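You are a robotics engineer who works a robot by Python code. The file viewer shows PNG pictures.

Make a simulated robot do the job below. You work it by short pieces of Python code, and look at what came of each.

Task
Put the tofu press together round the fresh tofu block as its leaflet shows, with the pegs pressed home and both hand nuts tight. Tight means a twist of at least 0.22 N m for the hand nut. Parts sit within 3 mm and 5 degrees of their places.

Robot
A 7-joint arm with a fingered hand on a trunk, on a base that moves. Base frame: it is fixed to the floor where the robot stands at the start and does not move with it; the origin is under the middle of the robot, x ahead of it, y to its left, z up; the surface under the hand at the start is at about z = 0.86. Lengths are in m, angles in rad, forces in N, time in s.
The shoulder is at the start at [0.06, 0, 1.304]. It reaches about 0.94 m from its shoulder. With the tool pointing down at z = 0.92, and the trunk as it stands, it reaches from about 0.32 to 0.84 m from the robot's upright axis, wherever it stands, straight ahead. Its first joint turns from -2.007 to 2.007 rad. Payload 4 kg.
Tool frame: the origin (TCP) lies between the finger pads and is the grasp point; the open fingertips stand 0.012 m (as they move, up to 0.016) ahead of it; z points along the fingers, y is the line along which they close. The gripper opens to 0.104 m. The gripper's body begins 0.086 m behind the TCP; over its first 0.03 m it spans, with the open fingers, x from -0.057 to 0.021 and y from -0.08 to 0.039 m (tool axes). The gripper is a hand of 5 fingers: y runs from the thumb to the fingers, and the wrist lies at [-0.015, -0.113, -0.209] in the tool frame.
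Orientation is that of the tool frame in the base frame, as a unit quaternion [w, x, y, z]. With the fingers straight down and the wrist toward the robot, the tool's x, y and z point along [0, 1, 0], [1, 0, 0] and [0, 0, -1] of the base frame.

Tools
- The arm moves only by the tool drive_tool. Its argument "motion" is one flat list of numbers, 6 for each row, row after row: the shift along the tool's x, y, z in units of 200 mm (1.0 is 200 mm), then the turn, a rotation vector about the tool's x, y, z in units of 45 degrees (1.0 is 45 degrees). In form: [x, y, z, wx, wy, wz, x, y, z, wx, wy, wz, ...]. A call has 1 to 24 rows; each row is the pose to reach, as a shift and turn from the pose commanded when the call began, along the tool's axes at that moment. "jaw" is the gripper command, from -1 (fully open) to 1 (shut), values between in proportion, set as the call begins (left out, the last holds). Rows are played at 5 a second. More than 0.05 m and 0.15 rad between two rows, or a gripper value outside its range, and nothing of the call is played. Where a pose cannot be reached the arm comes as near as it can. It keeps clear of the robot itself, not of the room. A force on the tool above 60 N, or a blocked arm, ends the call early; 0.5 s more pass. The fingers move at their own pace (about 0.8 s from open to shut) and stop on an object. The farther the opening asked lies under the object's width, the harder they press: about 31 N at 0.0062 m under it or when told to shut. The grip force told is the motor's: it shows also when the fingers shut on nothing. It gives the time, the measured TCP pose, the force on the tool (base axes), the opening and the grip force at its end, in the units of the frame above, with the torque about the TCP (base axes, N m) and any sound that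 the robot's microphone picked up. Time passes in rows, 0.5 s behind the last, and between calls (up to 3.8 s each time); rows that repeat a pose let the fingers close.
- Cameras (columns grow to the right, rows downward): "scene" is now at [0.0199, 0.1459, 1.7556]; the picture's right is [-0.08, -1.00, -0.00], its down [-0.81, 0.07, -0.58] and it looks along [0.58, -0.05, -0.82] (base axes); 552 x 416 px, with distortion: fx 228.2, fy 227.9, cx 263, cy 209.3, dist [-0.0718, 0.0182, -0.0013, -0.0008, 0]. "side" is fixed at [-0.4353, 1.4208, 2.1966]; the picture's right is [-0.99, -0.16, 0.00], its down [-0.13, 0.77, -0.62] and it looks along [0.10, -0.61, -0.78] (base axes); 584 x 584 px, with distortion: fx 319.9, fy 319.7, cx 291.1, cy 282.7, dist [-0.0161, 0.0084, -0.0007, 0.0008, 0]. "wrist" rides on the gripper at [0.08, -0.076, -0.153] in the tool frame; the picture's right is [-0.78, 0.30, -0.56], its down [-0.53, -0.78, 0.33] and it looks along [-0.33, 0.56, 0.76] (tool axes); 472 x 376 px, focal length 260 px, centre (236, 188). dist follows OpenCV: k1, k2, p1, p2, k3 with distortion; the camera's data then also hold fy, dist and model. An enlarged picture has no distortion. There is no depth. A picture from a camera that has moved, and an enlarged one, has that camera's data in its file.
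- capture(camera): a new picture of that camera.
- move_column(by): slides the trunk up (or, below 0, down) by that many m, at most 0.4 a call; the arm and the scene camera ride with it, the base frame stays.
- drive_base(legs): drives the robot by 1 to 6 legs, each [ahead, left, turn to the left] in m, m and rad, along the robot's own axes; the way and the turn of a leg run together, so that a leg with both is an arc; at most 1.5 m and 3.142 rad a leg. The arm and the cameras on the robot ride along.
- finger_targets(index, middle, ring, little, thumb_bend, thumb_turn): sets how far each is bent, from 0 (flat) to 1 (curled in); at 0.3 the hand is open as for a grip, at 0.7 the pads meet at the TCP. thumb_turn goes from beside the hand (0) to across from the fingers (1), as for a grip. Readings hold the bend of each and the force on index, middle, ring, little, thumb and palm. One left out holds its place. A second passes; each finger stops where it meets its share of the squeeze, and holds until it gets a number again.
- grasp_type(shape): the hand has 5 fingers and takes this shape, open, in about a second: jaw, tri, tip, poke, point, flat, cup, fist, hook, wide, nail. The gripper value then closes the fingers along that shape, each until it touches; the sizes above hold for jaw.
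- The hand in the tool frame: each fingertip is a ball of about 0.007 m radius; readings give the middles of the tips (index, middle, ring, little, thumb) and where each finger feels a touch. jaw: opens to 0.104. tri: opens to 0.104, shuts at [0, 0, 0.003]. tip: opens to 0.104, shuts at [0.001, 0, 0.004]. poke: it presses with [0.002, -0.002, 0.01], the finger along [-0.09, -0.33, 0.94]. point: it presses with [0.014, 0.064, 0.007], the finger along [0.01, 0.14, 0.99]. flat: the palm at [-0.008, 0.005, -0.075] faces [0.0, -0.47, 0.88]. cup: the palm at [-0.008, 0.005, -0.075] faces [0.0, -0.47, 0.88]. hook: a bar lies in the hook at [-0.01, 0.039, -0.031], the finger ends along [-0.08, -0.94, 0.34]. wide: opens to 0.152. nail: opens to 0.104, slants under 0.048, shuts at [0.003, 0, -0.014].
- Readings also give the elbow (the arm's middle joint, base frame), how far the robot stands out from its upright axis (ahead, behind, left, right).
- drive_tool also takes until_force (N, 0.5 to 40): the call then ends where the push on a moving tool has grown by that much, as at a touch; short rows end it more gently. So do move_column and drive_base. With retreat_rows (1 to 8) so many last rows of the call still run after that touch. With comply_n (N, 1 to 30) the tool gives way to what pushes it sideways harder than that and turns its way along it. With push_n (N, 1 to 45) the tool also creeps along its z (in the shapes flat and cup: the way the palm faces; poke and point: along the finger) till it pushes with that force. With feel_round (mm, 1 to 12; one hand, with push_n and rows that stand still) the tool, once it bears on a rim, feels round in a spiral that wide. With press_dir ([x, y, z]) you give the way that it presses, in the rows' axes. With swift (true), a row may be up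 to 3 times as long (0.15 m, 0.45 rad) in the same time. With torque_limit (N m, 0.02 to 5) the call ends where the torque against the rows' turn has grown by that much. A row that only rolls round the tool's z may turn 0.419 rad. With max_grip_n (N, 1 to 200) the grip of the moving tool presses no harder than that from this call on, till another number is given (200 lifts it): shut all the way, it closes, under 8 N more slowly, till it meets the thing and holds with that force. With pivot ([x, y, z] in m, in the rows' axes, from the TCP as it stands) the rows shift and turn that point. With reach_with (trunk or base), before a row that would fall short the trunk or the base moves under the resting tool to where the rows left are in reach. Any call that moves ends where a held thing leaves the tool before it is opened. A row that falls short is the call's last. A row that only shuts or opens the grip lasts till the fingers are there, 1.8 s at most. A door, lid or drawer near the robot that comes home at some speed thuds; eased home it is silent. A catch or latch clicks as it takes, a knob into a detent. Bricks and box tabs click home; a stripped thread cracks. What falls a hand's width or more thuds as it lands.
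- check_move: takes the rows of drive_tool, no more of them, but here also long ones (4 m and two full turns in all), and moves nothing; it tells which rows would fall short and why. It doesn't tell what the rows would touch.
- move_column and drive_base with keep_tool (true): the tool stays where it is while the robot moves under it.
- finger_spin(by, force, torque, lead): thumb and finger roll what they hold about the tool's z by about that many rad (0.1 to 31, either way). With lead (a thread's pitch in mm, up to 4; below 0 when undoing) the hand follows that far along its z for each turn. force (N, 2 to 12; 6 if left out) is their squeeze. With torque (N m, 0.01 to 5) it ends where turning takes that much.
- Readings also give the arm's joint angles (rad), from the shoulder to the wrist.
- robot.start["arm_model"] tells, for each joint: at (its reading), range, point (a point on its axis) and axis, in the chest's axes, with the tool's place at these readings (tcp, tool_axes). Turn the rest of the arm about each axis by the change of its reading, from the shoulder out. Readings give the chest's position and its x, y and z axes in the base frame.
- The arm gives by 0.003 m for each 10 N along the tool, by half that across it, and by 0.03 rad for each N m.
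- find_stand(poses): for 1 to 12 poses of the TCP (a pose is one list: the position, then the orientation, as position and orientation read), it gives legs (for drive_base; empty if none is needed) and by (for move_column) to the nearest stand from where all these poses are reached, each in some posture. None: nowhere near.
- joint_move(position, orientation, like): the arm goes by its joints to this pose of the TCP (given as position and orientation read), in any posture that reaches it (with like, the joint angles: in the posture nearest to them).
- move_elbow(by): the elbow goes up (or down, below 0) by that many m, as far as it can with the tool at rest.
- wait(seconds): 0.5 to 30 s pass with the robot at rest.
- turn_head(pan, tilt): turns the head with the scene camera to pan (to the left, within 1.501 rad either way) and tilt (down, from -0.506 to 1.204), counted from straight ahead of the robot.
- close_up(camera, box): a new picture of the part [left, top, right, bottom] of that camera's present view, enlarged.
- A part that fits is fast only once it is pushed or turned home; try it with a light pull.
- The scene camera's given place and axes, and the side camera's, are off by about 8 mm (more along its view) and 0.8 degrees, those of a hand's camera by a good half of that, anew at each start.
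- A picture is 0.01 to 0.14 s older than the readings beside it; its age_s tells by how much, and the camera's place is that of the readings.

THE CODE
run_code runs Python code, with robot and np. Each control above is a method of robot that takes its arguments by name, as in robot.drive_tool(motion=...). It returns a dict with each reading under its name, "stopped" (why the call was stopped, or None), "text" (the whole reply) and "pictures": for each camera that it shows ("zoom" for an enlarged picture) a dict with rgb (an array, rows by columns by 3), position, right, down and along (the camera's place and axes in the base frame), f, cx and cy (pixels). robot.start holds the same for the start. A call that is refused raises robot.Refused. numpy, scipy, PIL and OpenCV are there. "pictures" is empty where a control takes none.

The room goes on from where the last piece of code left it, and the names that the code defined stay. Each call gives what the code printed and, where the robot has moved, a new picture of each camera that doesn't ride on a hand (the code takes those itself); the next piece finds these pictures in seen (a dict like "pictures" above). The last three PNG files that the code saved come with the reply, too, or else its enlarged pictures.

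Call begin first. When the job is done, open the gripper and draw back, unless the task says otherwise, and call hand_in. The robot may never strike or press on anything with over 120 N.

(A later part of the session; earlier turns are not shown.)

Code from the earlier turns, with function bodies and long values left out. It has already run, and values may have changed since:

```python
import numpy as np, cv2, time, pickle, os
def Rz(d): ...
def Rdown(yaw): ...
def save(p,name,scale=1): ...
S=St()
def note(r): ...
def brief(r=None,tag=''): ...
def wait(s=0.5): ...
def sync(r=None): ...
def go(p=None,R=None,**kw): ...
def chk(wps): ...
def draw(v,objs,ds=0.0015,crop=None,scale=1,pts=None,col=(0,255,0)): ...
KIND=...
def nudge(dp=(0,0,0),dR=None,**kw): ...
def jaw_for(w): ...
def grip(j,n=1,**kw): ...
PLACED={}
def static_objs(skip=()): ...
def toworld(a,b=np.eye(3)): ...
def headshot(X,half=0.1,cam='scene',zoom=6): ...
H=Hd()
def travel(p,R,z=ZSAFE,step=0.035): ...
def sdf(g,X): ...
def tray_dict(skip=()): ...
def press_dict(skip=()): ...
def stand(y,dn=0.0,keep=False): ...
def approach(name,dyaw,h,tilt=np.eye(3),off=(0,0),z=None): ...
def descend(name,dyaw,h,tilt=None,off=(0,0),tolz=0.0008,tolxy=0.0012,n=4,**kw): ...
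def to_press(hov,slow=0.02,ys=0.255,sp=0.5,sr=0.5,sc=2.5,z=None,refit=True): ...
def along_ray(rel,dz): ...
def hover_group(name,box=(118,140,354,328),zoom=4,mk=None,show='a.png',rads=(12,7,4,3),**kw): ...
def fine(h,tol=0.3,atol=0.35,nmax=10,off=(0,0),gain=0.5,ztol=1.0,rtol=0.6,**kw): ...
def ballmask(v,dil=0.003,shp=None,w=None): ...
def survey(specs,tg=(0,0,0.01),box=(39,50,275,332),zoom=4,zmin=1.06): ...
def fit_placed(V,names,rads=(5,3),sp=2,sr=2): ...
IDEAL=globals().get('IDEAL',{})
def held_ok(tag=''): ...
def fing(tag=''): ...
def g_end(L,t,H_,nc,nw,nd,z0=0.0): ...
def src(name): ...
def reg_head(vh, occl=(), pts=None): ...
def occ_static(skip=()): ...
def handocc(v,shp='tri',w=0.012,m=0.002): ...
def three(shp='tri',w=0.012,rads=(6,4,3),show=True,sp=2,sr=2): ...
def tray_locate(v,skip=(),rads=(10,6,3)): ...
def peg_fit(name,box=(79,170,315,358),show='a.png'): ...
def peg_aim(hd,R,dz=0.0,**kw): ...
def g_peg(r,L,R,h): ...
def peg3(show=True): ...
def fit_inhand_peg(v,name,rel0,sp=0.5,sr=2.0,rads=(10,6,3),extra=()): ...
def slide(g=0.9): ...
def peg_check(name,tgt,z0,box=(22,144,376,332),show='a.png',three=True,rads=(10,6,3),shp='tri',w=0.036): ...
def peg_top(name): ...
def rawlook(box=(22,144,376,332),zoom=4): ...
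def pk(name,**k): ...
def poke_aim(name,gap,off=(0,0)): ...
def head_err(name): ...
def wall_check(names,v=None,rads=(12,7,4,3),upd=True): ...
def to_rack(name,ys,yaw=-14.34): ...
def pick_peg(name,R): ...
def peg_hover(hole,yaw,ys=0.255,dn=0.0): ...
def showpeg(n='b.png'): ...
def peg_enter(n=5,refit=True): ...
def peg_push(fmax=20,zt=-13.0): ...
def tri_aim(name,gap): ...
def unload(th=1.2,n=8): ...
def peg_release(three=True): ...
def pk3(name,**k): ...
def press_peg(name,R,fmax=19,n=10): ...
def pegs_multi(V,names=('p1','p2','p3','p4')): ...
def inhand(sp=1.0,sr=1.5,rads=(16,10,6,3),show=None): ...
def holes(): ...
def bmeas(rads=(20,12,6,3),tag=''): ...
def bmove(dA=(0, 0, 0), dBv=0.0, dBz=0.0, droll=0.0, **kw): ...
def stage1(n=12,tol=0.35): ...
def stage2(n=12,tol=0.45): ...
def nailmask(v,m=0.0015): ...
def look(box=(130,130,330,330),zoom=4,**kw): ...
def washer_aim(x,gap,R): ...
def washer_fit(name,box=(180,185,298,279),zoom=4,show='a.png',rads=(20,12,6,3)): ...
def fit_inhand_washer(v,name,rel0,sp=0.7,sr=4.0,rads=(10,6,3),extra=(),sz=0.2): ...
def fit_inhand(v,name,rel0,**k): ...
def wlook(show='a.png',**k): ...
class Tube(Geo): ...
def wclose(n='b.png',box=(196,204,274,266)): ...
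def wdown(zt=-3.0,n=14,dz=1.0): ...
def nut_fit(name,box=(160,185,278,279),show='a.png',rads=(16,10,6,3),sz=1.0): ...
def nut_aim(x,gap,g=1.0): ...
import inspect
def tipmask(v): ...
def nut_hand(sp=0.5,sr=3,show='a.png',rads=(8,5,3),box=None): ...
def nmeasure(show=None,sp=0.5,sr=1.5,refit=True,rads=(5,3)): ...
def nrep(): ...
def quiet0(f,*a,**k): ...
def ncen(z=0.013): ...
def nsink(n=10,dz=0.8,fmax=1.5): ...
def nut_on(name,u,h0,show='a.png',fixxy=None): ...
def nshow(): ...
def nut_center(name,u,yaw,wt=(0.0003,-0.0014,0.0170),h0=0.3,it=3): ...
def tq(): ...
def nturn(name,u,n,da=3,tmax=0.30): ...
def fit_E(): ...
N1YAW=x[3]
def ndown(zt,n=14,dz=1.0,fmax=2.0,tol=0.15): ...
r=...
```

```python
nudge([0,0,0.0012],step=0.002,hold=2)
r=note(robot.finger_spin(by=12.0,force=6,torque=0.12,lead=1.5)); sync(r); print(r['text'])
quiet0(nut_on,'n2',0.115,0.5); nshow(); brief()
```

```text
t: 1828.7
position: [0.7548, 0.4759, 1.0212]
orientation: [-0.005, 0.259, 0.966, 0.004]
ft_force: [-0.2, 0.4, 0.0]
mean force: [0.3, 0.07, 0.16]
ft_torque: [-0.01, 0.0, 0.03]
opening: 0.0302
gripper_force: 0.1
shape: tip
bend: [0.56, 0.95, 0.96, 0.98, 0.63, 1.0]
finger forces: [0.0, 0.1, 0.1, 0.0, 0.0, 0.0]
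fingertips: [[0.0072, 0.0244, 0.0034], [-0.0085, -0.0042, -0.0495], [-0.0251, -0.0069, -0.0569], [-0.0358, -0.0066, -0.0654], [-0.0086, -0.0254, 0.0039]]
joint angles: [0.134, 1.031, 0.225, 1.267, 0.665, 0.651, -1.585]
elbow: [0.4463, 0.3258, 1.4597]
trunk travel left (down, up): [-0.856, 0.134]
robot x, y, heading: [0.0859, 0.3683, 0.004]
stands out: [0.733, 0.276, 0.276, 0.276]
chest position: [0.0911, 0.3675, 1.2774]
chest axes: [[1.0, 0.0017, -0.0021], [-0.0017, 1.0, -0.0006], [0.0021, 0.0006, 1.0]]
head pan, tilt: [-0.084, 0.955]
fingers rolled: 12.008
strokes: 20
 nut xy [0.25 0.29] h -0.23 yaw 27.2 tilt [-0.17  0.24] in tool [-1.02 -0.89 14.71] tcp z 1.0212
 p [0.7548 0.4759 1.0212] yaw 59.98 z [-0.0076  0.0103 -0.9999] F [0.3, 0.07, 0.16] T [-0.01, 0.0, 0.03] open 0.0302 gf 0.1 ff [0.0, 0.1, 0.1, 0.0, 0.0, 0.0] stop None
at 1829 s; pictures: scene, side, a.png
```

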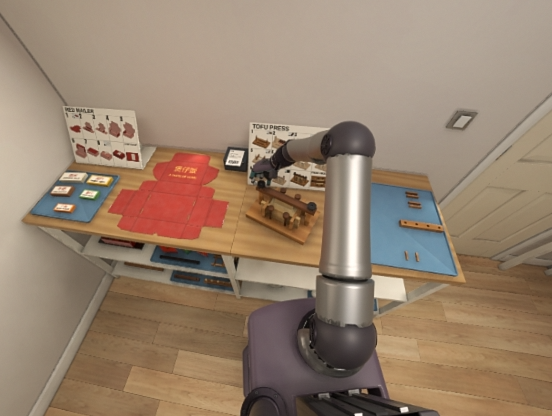

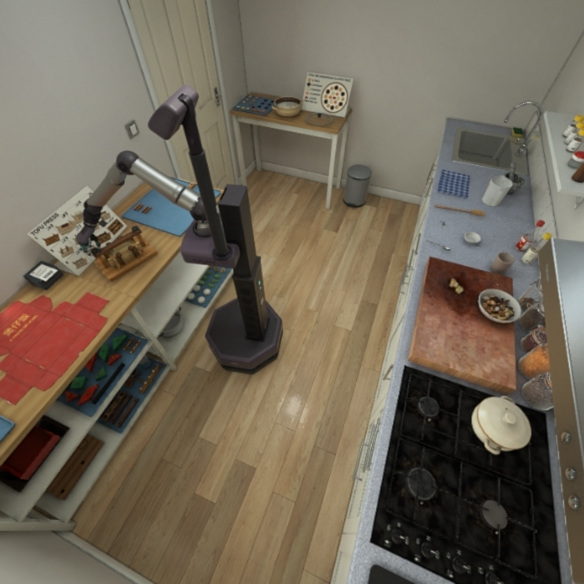

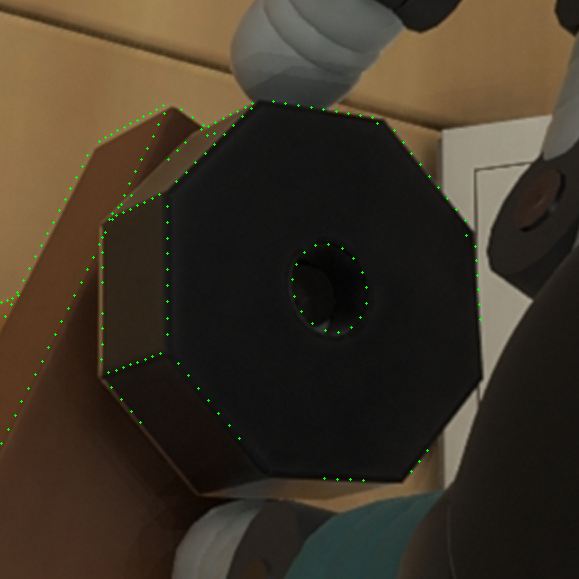

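```python
r=grip(jaw_for(0.056),n=4); brief(); print([l for l in r['text'].split('\n') if 'allow' in l])
yw=(H.nx[3]+55.83)%45+45; print(yw)
print(chk([(S.cp,Rdown(yw)),(S.cp,Rdown(yw-50))]))
nudge([0,0,0.0015],step=0.002,hold=1); quiet0(nut_on,'n2',0.115,0.2,show=None); nshow()
nut_center('n2',0.115,yw,wt=(0.0003,-0.001,0.0165),h0=0.2); brief(); print(S.last['joint angles'],S.last['elbow'])
```

```text
p [0.7546 0.4759 1.0211] yaw 59.98 z [-0.0095  0.0108 -0.9999] F [-0.01, 0.03, 0.06] T [0.02, 0.01, 0.02] open 0.054 gf 0.1 ff [0.0, 0.1, 0.0, 0.0, 0.1, 0.0] stop None 
["joints allow a turn about the tool's z of: [3.316, -1.222]"]
83.043222745172
every row is in reach
fingertips at the last pose, as now bent (base frame): [[0.784, 0.494, 1.017], [0.757, 0.465, 1.068], [0.763, 0.45, 1.076], [0.769, 0.44, 1.083], [0.725, 0.455, 1.018]]
 nut xy [0.23 0.34] h -0.20 yaw 27.2 tilt [-0.09  0.37] in tool [-0.9  -0.73 15.71] tcp z 1.0222
 nut xy [0.19 0.37] h 0.47 yaw 27.3 tilt [-0.04  0.35] in tool [-0.36 -0.06 17.34] tcp z 1.0239
 nut xy [0.17 0.36] h 0.46 yaw 27.3 tilt [-0.05  0.31] in tool [-0.13 -0.75 17.36] tcp z 1.0241
 nut xy [0.22 0.32] h 0.37 yaw 27.3 tilt [-0.11  0.28] in tool [ 0.   -1.88 16.62] tcp z 1.0227
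 p [0.7559 0.4751 1.0227] yaw 82.89 z [-0.0059  0.0024 -1.    ] F [-0.32, 0.02, 0.21] T [0.03, 0.0, 0.0] open 0.054 gf 0.1 ff [0.1, 0.1, 0.0, 0.0, 0.1, 0.0] stop None 
[0.124, 1.133, 0.23, 1.04, 0.534, 0.986, -1.778] [0.4635, 0.3275, 1.4243]
at 1834 s; pictures: scene, side, a.png
```

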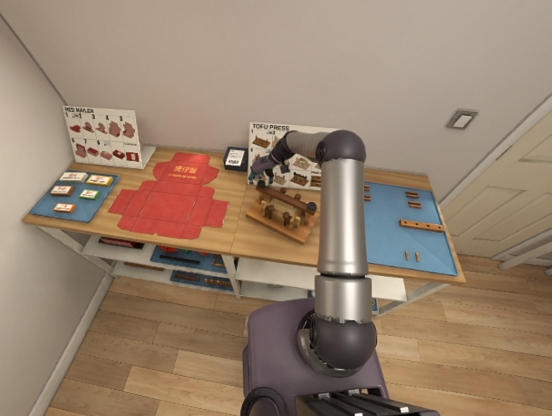

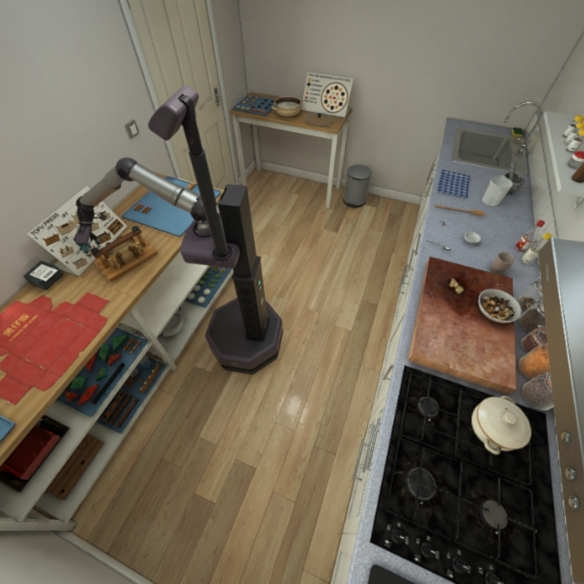

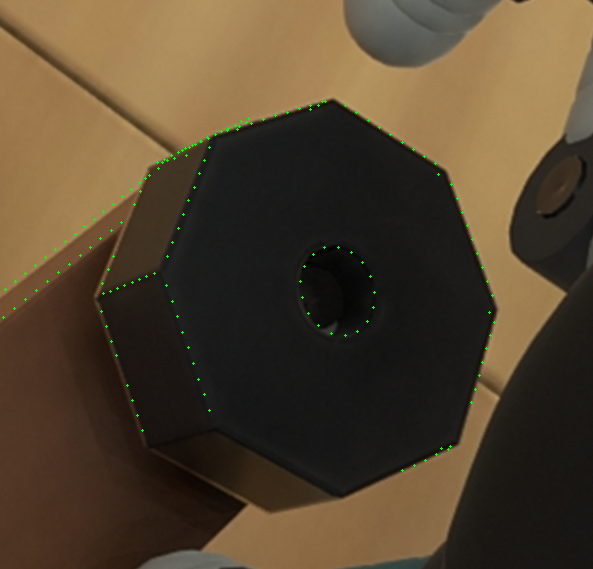

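```python
r=grip(1,n=8,max_grip_n=28); brief()
nturn('n2',0.115,14,tmax=0.31)
quiet0(nut_on,'n2',0.115,0.3)
```

```text
p [0.7551 0.4752 1.0232] yaw 82.89 z [-0.0059  0.0024 -1.    ] F [-0.43, -0.72, 0.02] T [-0.02, 0.0, -0.02] open 0.0245 gf 27.5 ff [25.5, 0.1, 0.0, 0.1, 27.0, 0.1] stop None 
yaw 80.0 T 0.080 F [-2.52 -2.08 -0.01] nut yaw 26.9 h 0.44 ff 25.7 28.2 tips x 0.0012 -0.0012 view (array([ 0. ,  2.3, -1.2]), np.float64(-0.09)) [] None
yaw 77.0 T 0.213 F [-2.51 -0.6  -0.07] nut yaw 26.6 h 0.37 ff 28.1 28.6 tips x 0.0003 -0.0006 view (array([ 0. ,  2.4, -1. ]), np.float64(-0.03)) [] None
yaw 74.0 T 0.266 F [0.31 0.62 0.43] nut yaw 23.3 h 0.11 ff 28.9 28.1 tips x 0.0003 -0.0011 view (array([-0. ,  2.4, -1.2]), np.float64(-0.02)) [] None
yaw 71.0 T 0.303 F [ 0.21  0.65 -0.16] nut yaw 20.7 h -0.10 ff 29.1 28.3 tips x 0.0003 -0.0011 view (array([-0. ,  2.5, -1.2]), np.float64(-0.04)) [] None
yaw 68.0 T 0.323 F [ 3.6   0.65 -0.31] nut yaw 16.6 h 0.17 ff 29.1 27.5 tips x 0.0003 0.0003 view (array([-0.1,  2.5, -1.2]), np.float64(0.01)) [] None
at 1849 s; pictures: scene, side, a.png
```

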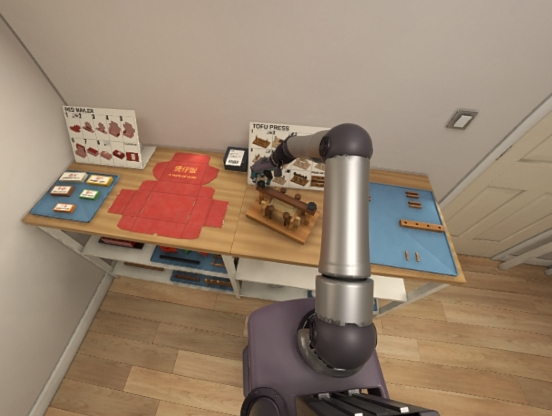

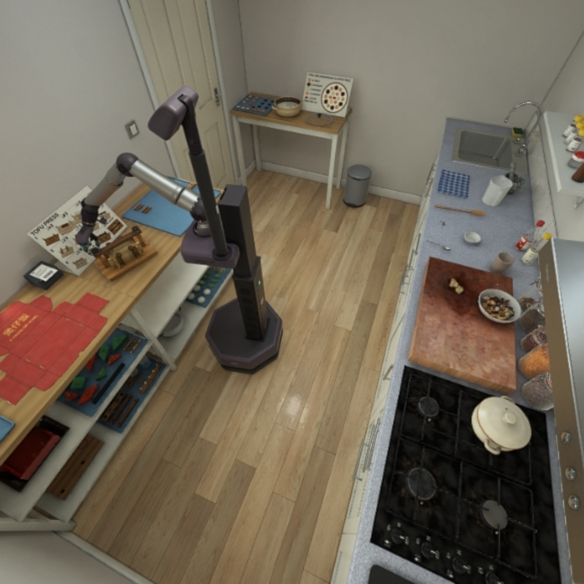

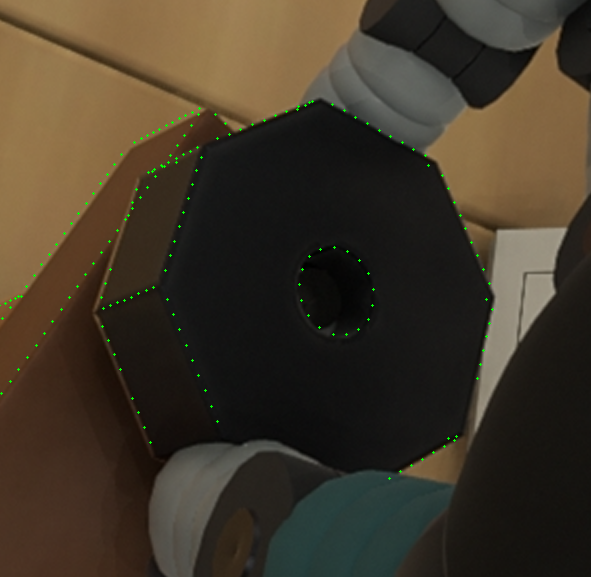

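```python
r=grip(jaw_for(0.056),n=5,max_grip_n=14); brief(); print([l for l in r['text'].split('\n') if 'sound' in l])
quiet0(nut_on,'n2',0.115,0.3); nshow()
x=H.nx; PLACED['n2']=(np.array([0.115+x[0],x[1],0.1142+x[2]]),Rz(x[3])); IDEAL['n2']=(np.array([0.115,0,0.1142]),Rz(x[3])); N2YAW=x[3]
r=nudge([0,0,0.03],step=0.008); brief()
r=travel([0.64,0.40,1.11],Rdown(20),z=1.11); brief()
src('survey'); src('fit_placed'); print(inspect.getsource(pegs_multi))
```

```text
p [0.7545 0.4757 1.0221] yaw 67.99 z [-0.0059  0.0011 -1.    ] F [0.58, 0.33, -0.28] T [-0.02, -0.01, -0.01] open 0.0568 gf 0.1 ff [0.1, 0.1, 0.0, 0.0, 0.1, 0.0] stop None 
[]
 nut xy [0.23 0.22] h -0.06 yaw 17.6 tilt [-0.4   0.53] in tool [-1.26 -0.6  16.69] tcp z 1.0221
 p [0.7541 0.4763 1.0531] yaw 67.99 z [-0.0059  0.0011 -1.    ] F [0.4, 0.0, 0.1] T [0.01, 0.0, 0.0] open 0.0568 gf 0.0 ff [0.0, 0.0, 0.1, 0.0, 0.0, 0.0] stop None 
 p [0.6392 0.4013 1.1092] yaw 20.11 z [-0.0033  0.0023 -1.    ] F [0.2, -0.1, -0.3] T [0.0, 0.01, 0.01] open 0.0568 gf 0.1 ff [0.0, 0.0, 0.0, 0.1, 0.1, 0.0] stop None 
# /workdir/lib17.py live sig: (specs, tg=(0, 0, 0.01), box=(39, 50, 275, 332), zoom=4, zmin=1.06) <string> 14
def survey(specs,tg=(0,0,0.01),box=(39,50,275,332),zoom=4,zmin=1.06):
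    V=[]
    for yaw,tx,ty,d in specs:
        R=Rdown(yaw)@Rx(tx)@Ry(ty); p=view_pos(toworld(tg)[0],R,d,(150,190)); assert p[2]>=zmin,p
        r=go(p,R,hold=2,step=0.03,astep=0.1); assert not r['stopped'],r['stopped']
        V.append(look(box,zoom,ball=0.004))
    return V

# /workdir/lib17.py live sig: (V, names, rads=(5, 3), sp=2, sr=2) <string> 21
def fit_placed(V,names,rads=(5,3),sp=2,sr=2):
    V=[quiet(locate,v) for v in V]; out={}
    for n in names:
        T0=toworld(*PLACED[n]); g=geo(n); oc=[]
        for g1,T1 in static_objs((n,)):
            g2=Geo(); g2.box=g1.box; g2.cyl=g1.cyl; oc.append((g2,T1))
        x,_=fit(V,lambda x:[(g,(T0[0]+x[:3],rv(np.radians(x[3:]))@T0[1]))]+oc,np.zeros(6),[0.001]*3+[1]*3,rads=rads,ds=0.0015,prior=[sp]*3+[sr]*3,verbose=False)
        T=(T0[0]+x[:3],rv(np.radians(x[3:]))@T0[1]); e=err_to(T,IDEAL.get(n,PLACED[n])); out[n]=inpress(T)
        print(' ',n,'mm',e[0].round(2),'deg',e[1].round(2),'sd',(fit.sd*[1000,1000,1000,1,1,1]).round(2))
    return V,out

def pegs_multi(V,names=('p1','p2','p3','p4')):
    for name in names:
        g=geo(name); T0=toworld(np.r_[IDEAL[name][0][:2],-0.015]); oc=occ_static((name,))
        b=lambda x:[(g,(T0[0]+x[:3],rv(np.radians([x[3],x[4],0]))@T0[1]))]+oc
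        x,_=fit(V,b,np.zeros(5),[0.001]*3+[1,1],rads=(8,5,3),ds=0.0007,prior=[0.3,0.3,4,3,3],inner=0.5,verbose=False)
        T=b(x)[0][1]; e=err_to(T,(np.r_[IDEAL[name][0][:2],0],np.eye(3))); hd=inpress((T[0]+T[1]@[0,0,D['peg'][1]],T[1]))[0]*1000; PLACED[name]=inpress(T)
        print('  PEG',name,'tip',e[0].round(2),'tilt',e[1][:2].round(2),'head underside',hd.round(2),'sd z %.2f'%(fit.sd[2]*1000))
at 1856 s; pictures: scene, side, a.png
```

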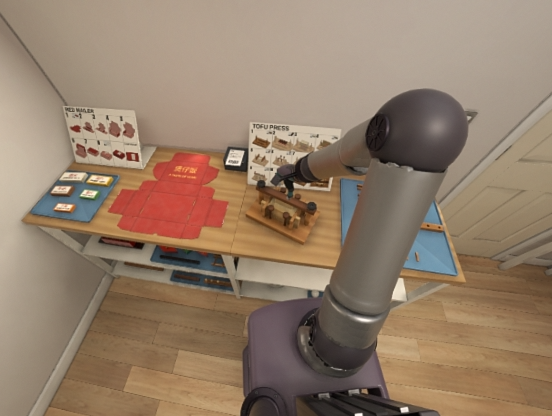

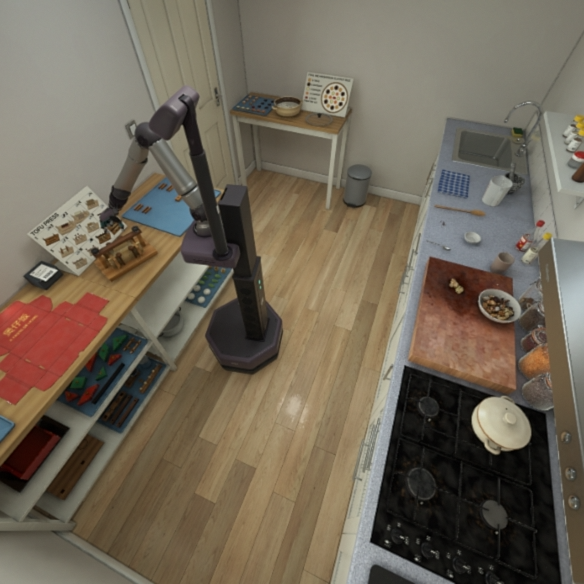

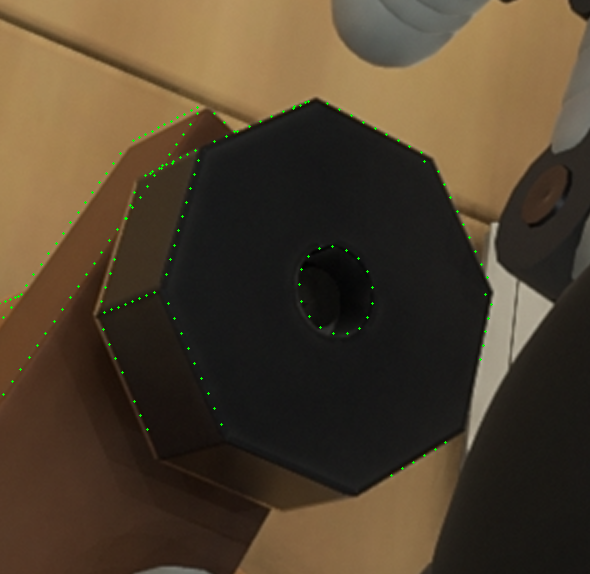

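```python
stand(0.22); brief()
H.name='n1'; H.box=(62,91,298,373); keep=PLACED.pop('n1')
yw=(N1YAW+55.83)%45; R=Rdown(yw); T1=toworld(keep[0]); p=T1[0]-R@np.array([0.0003,-0.0012,0.0165])
travel(p,R,z=1.11); r=go(p+[0,0,0.03],R,step=0.015,hold=2); brief(); print(S.last['elbow'])
quiet0(nut_on,'n1',-0.115,0.5,show=None); nshow()
nut_center('n1',-0.115,yw,wt=(0.0003,-0.0012,0.0165+0.012),h0=0.5,it=2); brief()
nut_center('n1',-0.115,yw,wt=(0.0003,-0.0012,0.0165),h0=0.5); brief()
```

```text
base at [0.0537, 0.2201, 1.2756]
 p [0.6018 0.2516 1.1086] yaw 19.79 z [-0.0035 -0.0049 -1.    ] F [0.3, -0.1, 0.5] T [0.01, 0.02, 0.01] open 0.0568 gf 0.0 ff [0.0, 0.0, 0.0, 0.0, 0.1, 0.1] stop None 
 p [0.6259 0.2851 1.0528] yaw 30.25 z [ 0.001   0.0017 -1.    ] F [-0.29, 0.29, -0.43] T [0.01, 0.0, 0.0] open 0.0568 gf 0.1 ff [0.0, 0.0, 0.0, 0.0, 0.0, 0.0] stop None 
[0.3311, 0.143, 1.5395]
 nut xy [0.33 0.23] h 0.09 yaw 19.9 tilt [0.08 0.37] in tool [-1.88 -0.88 47.31] tcp z 1.0528
 nut xy [0.22 0.71] h 0.71 yaw 19.8 tilt [0.41 0.3 ] in tool [ 1.18 -2.93 28.24] tcp z 1.0349
 nut xy [0.2  0.85] h 0.94 yaw 19.9 tilt [0.41 0.29] in tool [ 2.02 -2.59 27.99] tcp z 1.0342
 p [0.6286 0.2839 1.0342] yaw 30.25 z [ 0.002   0.0035 -1.    ] F [0.28, -0.16, -0.18] T [0.01, 0.01, 0.0] open 0.0568 gf 0.0 ff [0.1, 0.0, 0.1, 0.0, 0.0, 0.0] stop None 
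 nut xy [0.33 0.4 ] h 0.32 yaw 19.4 tilt [-0.03  0.22] in tool [-0.98 -0.64 16.29] tcp z 1.0228
 nut xy [0.3 0.6] h 0.55 yaw 19.6 tilt [0.15 0.11] in tool [-0.43 -0.75 15.84] tcp z 1.0227
 nut xy [0.24 0.54] h 0.52 yaw 19.6 tilt [0.26 0.31] in tool [ 1.44 -1.54 17.21] tcp z 1.0233
 p [0.627  0.2825 1.0233] yaw 30.25 z [ 0.002   0.0035 -1.    ] F [0.18, 0.27, 0.34] T [-0.02, 0.01, 0.0] open 0.0568 gf 0.1 ff [0.0, 0.0, 0.0, 0.1, 0.1, 0.0] stop None
at 1866 s; pictures: scene, side, a.png
```

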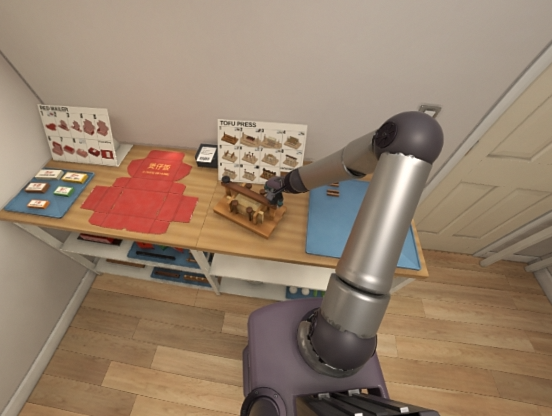

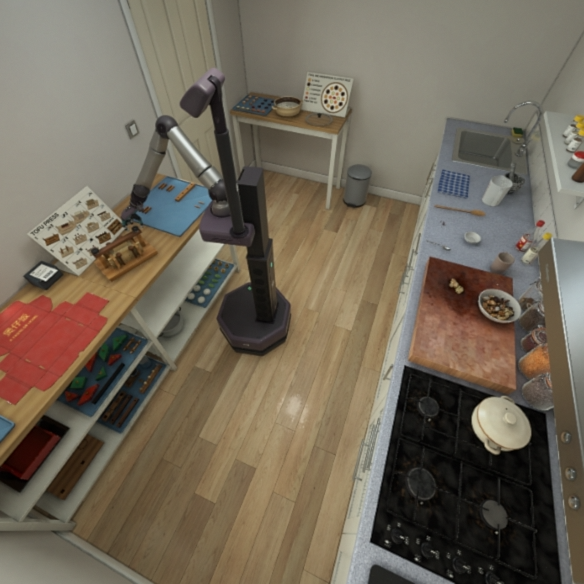

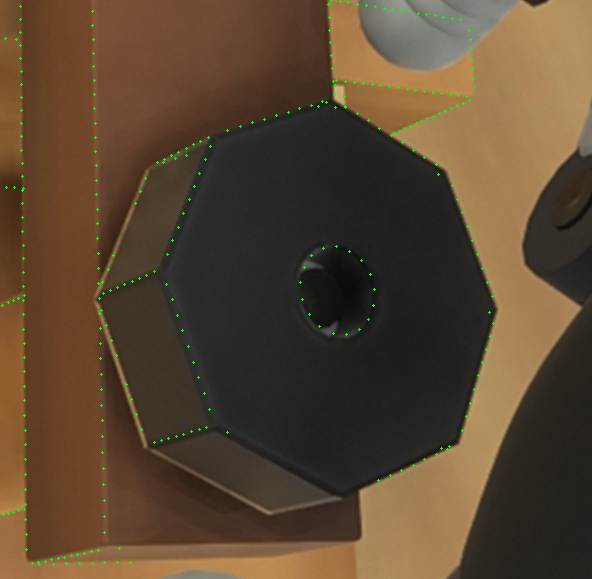

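```python
r=grip(1,n=8,max_grip_n=28); brief()
nturn('n1',-0.115,8,da=1.5,tmax=0.27)
r=grip(jaw_for(0.056),n=5,max_grip_n=14); brief()
quiet0(nut_on,'n1',-0.115,0.5,show=None); nshow()
x=H.nx; PLACED['n1']=(np.array([-0.115+x[0],x[1],0.1142+x[2]]),Rz(x[3])); IDEAL['n1']=(np.array([-0.115,0,0.1142]),Rz(x[3]))
r=nudge([0,0,0.03],step=0.008); r=nudge([0,0,0.06],step=0.02); brief()
```

```text
p [0.6268 0.2829 1.023 ] yaw 30.41 z [-0.0089  0.0005 -1.    ] F [0.52, -0.21, -0.07] T [0.0, -0.03, 0.05] open 0.0226 gf 27.6 ff [27.2, 0.0, 0.0, 0.1, 26.8, 0.0] stop None 
yaw 29.0 T 0.093 F [1.81 1.05 0.09] nut yaw 19.8 h 0.72 ff 28.7 26.2 tips x 0.0 -0.0015 view (array([-0.3,  1.6, -1.7]), np.float64(-0.02)) [] None
yaw 27.5 T 0.114 F [0.52 2.09 1.44] nut yaw 19.4 h 0.54 ff 28.6 27.0 tips x 0.0005 -0.0015 view (array([-0.4,  1.7, -1.6]), np.float64(-0.0)) [] None
yaw 26.0 T 0.192 F [ 0.69 -1.09 -0.3 ] nut yaw 19.0 h 0.41 ff 28.0 28.5 tips x 0.0005 -0.0007 view (array([-0.3,  1.6, -1.7]), np.float64(-0.07)) [] None
yaw 24.5 T 0.264 F [-0.22 -1.85  0.19] nut yaw 18.8 h 0.61 ff 27.9 29.1 tips x 0.0005 -0.0022 view (array([-0.4,  1.8, -1.5]), np.float64(-0.09)) [] None
yaw 23.0 T 0.285 F [ 2.29 -2.04  1.13] nut yaw 17.4 h 0.58 ff 29.2 28.2 tips x 0.0005 -0.0005 view (array([-0.3,  1.8, -1.6]), np.float64(-0.05)) [] None
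 p [0.6263 0.2841 1.022 ] yaw 23.00 z [-0.0094  0.0039 -0.9999] F [0.43, -0.48, 0.4] T [0.01, 0.02, 0.0] open 0.056 gf 0.1 ff [0.1, 0.0, 0.0, 0.0, 0.1, 0.0] stop None 
 nut xy [0.41 0.39] h 0.39 yaw 18.3 tilt [-0.09  0.14] in tool [-0.82 -0.95 16.41] tcp z 1.022
 p [0.6271 0.2848 1.1129] yaw 23.00 z [-0.0094  0.0039 -0.9999] F [0.8, -0.3, 0.2] T [-0.02, -0.02, -0.01] open 0.056 gf 0.1 ff [0.0, 0.0, 0.0, 0.0, 0.0, 0.0] stop None
at 1885 s; pictures: scene, side, 4449_zoom.png, 4450_zoom.png, 4451_zoom.png
```

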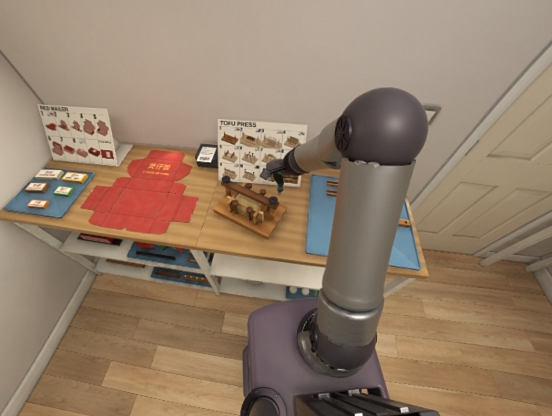

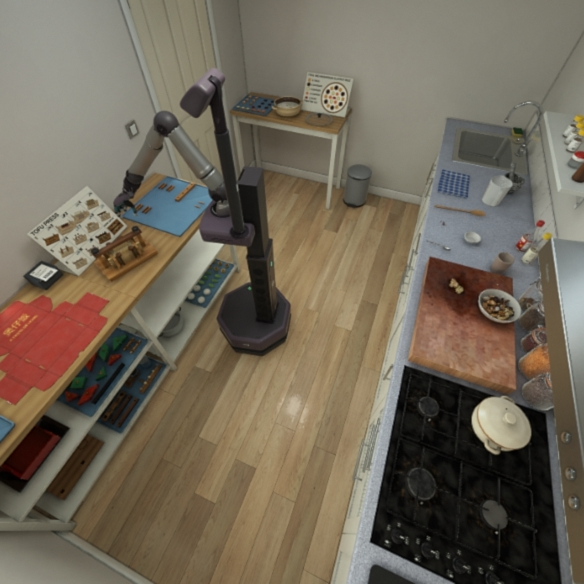

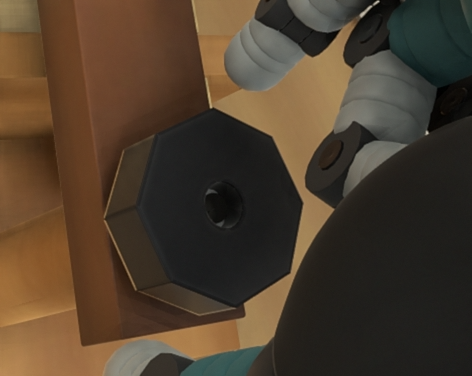

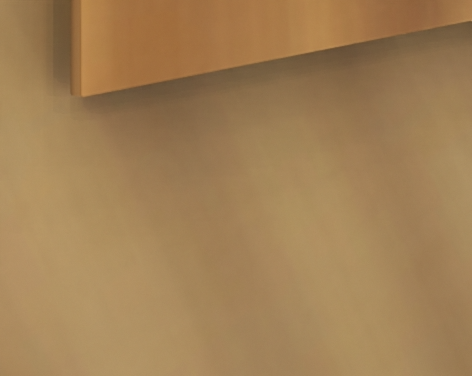

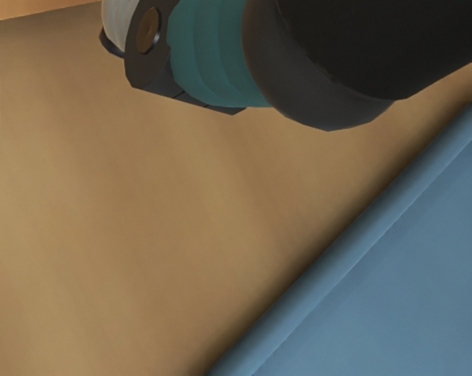

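```python
stand(0.255); brief()
V=survey([(-35,0,0,0.37),(10,-5,-15,0.39),(50,0,0,0.37)],(0,0,0.07),box=(22,50,376,332))
print(list(PLACED))
```

```text
base at [0.0617, 0.2538, 1.2761]
 p [0.6347 0.3205 1.1128] yaw 23.00 z [-0.0078  0.0027 -1.    ] F [-0.4, 0.1, -0.5] T [-0.01, -0.01, 0.04] open 0.056 gf 0.1 ff [0.0, 0.0, 0.0, 0.1, 0.0, 0.0] stop None 
['s2', 's1', 's3', 's4', 'tofu', 'l1', 'l2', 'e1', 'e2', 'p2', 'p4', 'p3', 'p1', 'lid', 'beam', 'w1', 'w2', 'n2', 'n1']
at 1894 s; pictures: scene, side, 4483_zoom.png, 4484_zoom.png, 4485_zoom.png
```

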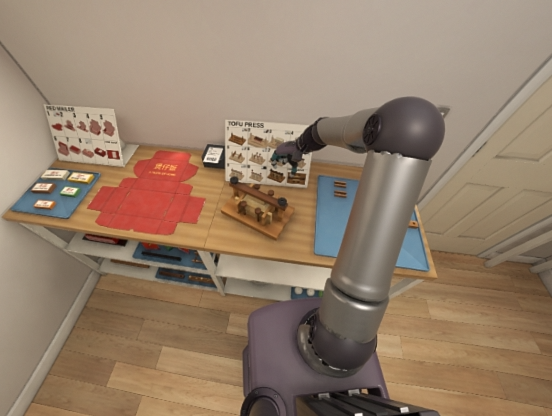

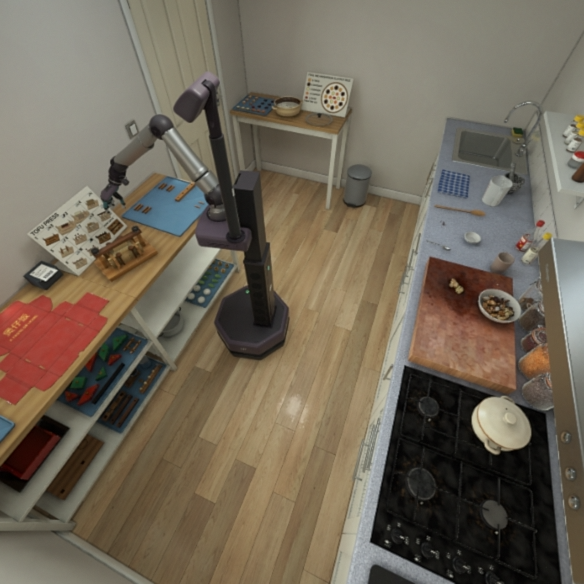

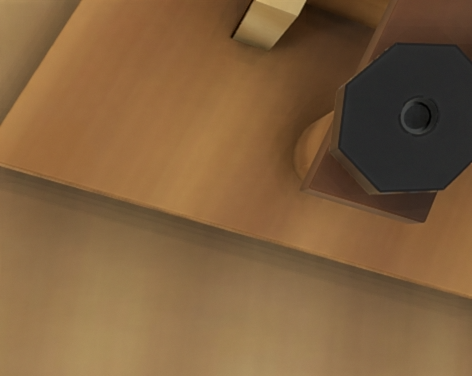

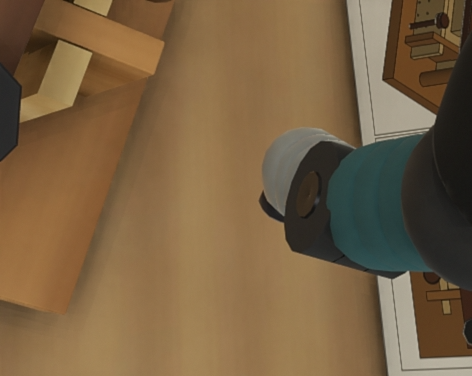

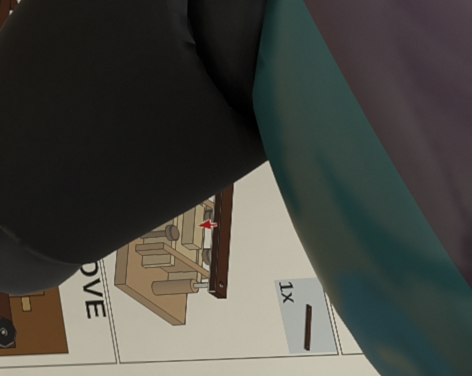

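```python
names=[k for k in PLACED if KIND[k] not in ('slat','tofu','peg','washer','lid')]
print(names)
V2,out=fit_placed(V,names)
old=dict(PLACED); pegs_multi(V2)
for i,v in enumerate(V2):
    o=static_objs(); im=draw(v,o,ds=0.003,crop=range(len(o))); save(im,'abc'[i]+'.png')
```

```text
['l1', 'l2', 'e1', 'e2', 'beam', 'n2', 'n1']
  l1 mm [ 0.12 -0.24 -0.02] deg [-0.19  0.04  0.07] sd [0.18 0.11 0.11 0.1  0.13 0.03]
  l2 mm [-0.08 -0.55 -0.02] deg [-0.17  0.09 -0.03] sd [0.06 0.05 0.06 0.05 0.05 0.02]
  e1 mm [ 0.22 -0.6   0.31] deg [-0.22  0.04 -0.  ] sd [0.05 0.06 0.08 0.05 0.05 0.02]
  e2 mm [-0.43 -0.46  0.23] deg [-0.17  0.13  0.06] sd [0.08 0.06 0.08 0.05 0.07 0.03]
  beam mm [-0.72 -0.37  0.05] deg [-0.34  0.05  0.19] sd [0.03 0.03 0.04 0.05 0.06 0.02]
  n2 mm [ 0.3   0.41 -0.01] deg [ 0.46  0.01 -0.64] sd [0.08 0.07 0.07 0.25 0.2  0.18]
  n1 mm [0.58 0.23 0.27] deg [-0.09 -0.84  1.31] sd [0.09 0.09 0.08 0.26 0.27 0.19]
  PEG p1 tip [  0.5   -0.38 -14.63] tilt [-0.85 -0.35] head underside [35.98 55.89 71.19] sd z 0.09
  PEG p2 tip [ -0.22  -0.51 -14.87] tilt [-1.34  0.57] head underside [-35.37  56.49  70.94] sd z 0.08
  PEG p3 tip [  0.05   0.22 -14.66] tilt [0.6  0.54] head underside [-35.14 -55.69  71.17] sd z 0.09
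  PEG p4 tip [ -0.08   0.2  -14.66] tilt [0.62 0.08] head underside [ 36.03 -55.73  71.17] sd z 0.09
at 1894 s; pictures: a.png, b.png, c.png
```

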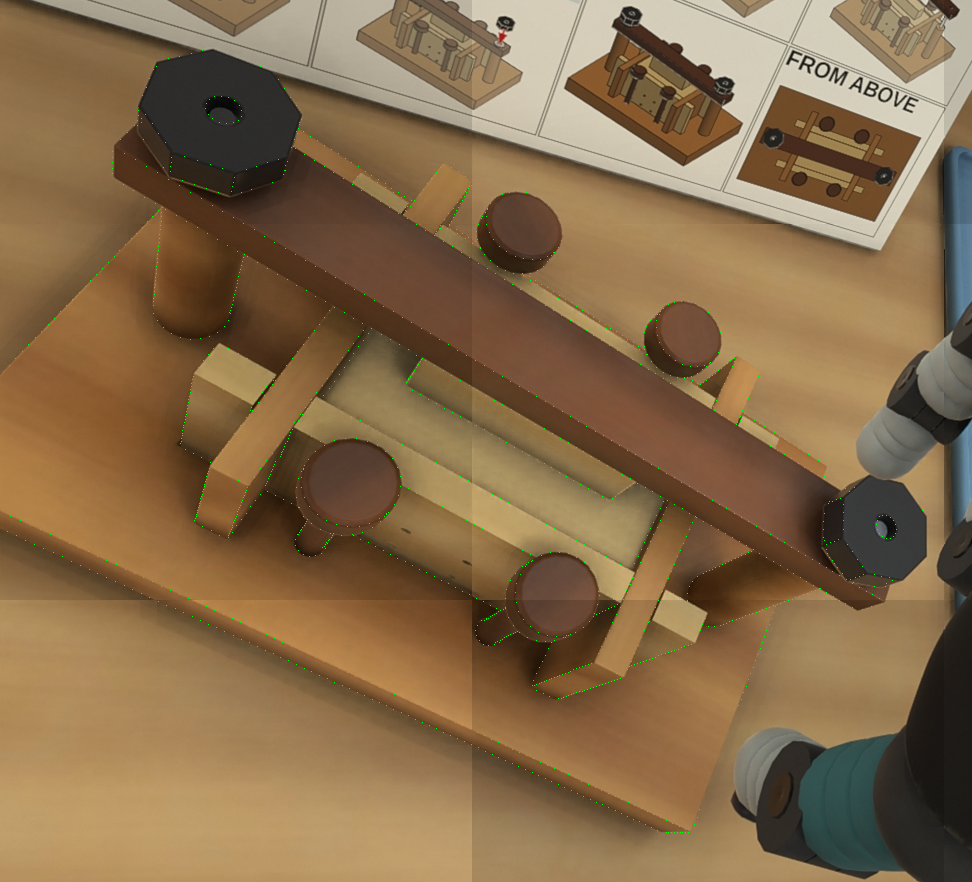

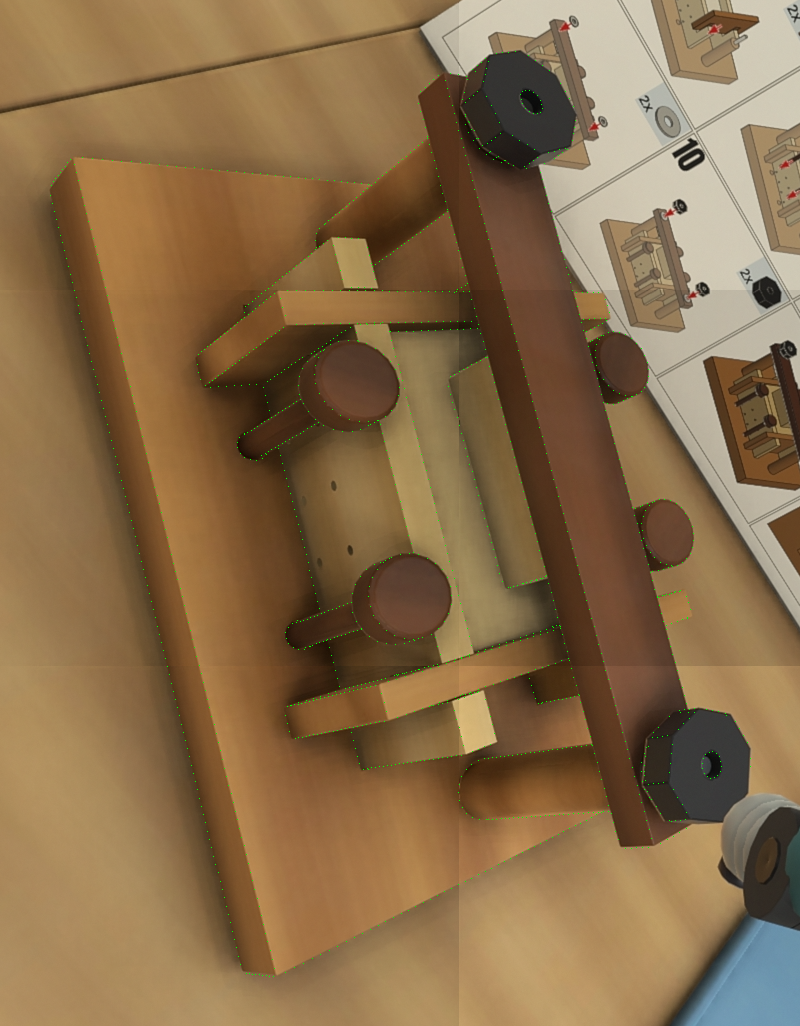

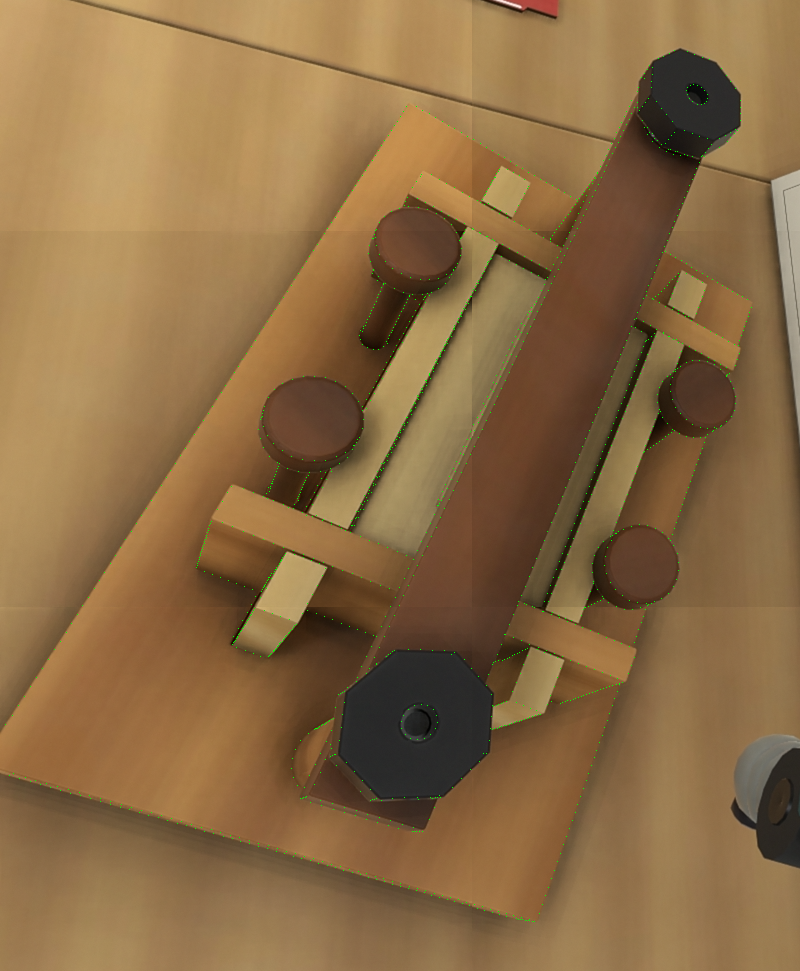

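```python
brief()
r=travel([0.50,0.02,1.15],Rdown(0),z=max(1.15,S.cp[2])); grip(-1,n=5); brief()
r=note(robot.move_elbow(by=0.1)); sync(r)
wait(2) if callable(globals().get('wait')) else None
for nm,X,z in (('a',[0.88,0.31,0.99],4),('b',[0.69,0.38,0.95],5)):
    vh=headshot(np.array(X),zoom=z); save(cv2.resize(vh['rgb'],None,fx=2,fy=2,interpolation=cv2.INTER_CUBIC),nm+'.png')
vs=headshot(np.array([0.63,-0.05,0.87]),cam='side',zoom=3.5); save(cv2.resize(vs['rgb'],None,fx=2,fy=2,interpolation=cv2.INTER_CUBIC),'c.png')
print(S.last['text'])
```

```text
p [0.6785 0.2829 1.1419] yaw 49.76 z [-0.0026 -0.0012 -1.    ] F [-0.2, -0.18, 0.4] T [-0.01, 0.0, -0.02] open 0.056 gf 0.1 ff [0.0, 0.0, 0.0, 0.1, 0.0, 0.0] stop None 
 p [0.5014 0.0188 1.1504] yaw -0.00 z [-0.0014 -0.0042 -1.    ] F [0.13, -0.09, -0.26] T [0.01, 0.03, -0.04] open 0.1028 gf 0.0 ff [0.0, 0.1, 0.0, 0.0, 0.1, 0.0] stop None 
t: 1902.8
position: [0.5014, 0.0188, 1.1504]
orientation: [0.001, 0.707, 0.707, -0.002]
ft_force: [-0.4, 0.0, 0.1]
mean force: [-0.04, 0.13, 0.23]
ft_torque: [0.03, 0.0, 0.0]
opening: 0.1028
gripper_force: 0.0
shape: tip
bend: [0.31, 0.93, 0.95, 0.96, 0.33, 0.98]
finger forces: [0.0, 0.0, 0.1, 0.0, 0.0, 0.0]
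fingertips: [[-0.0002, 0.0579, 0.0031], [-0.0093, -0.0041, -0.0469], [-0.0249, -0.0072, -0.0556], [-0.0364, -0.009, -0.0612], [-0.0001, -0.059, 0.0025]]
joint angles: [0.829, 0.339, 0.093, 2.012, 0.963, 0.478, -1.553]
elbow: [0.1978, 0.1702, 1.6058]
trunk travel left (down, up): [-0.856, 0.134]
robot x, y, heading: [0.0591, 0.2561, 0.002]
stands out: [0.509, 0.276, 0.276, 0.297]
chest position: [0.0607, 0.2531, 1.2776]
chest axes: [[1.0, 0.0003, -0.0009], [-0.0003, 1.0, 0.0002], [0.0009, -0.0002, 1.0]]
head pan, tilt: [-0.084, 0.955]
at 1903 s; pictures: scene, side, a.png, b.png, c.png
```

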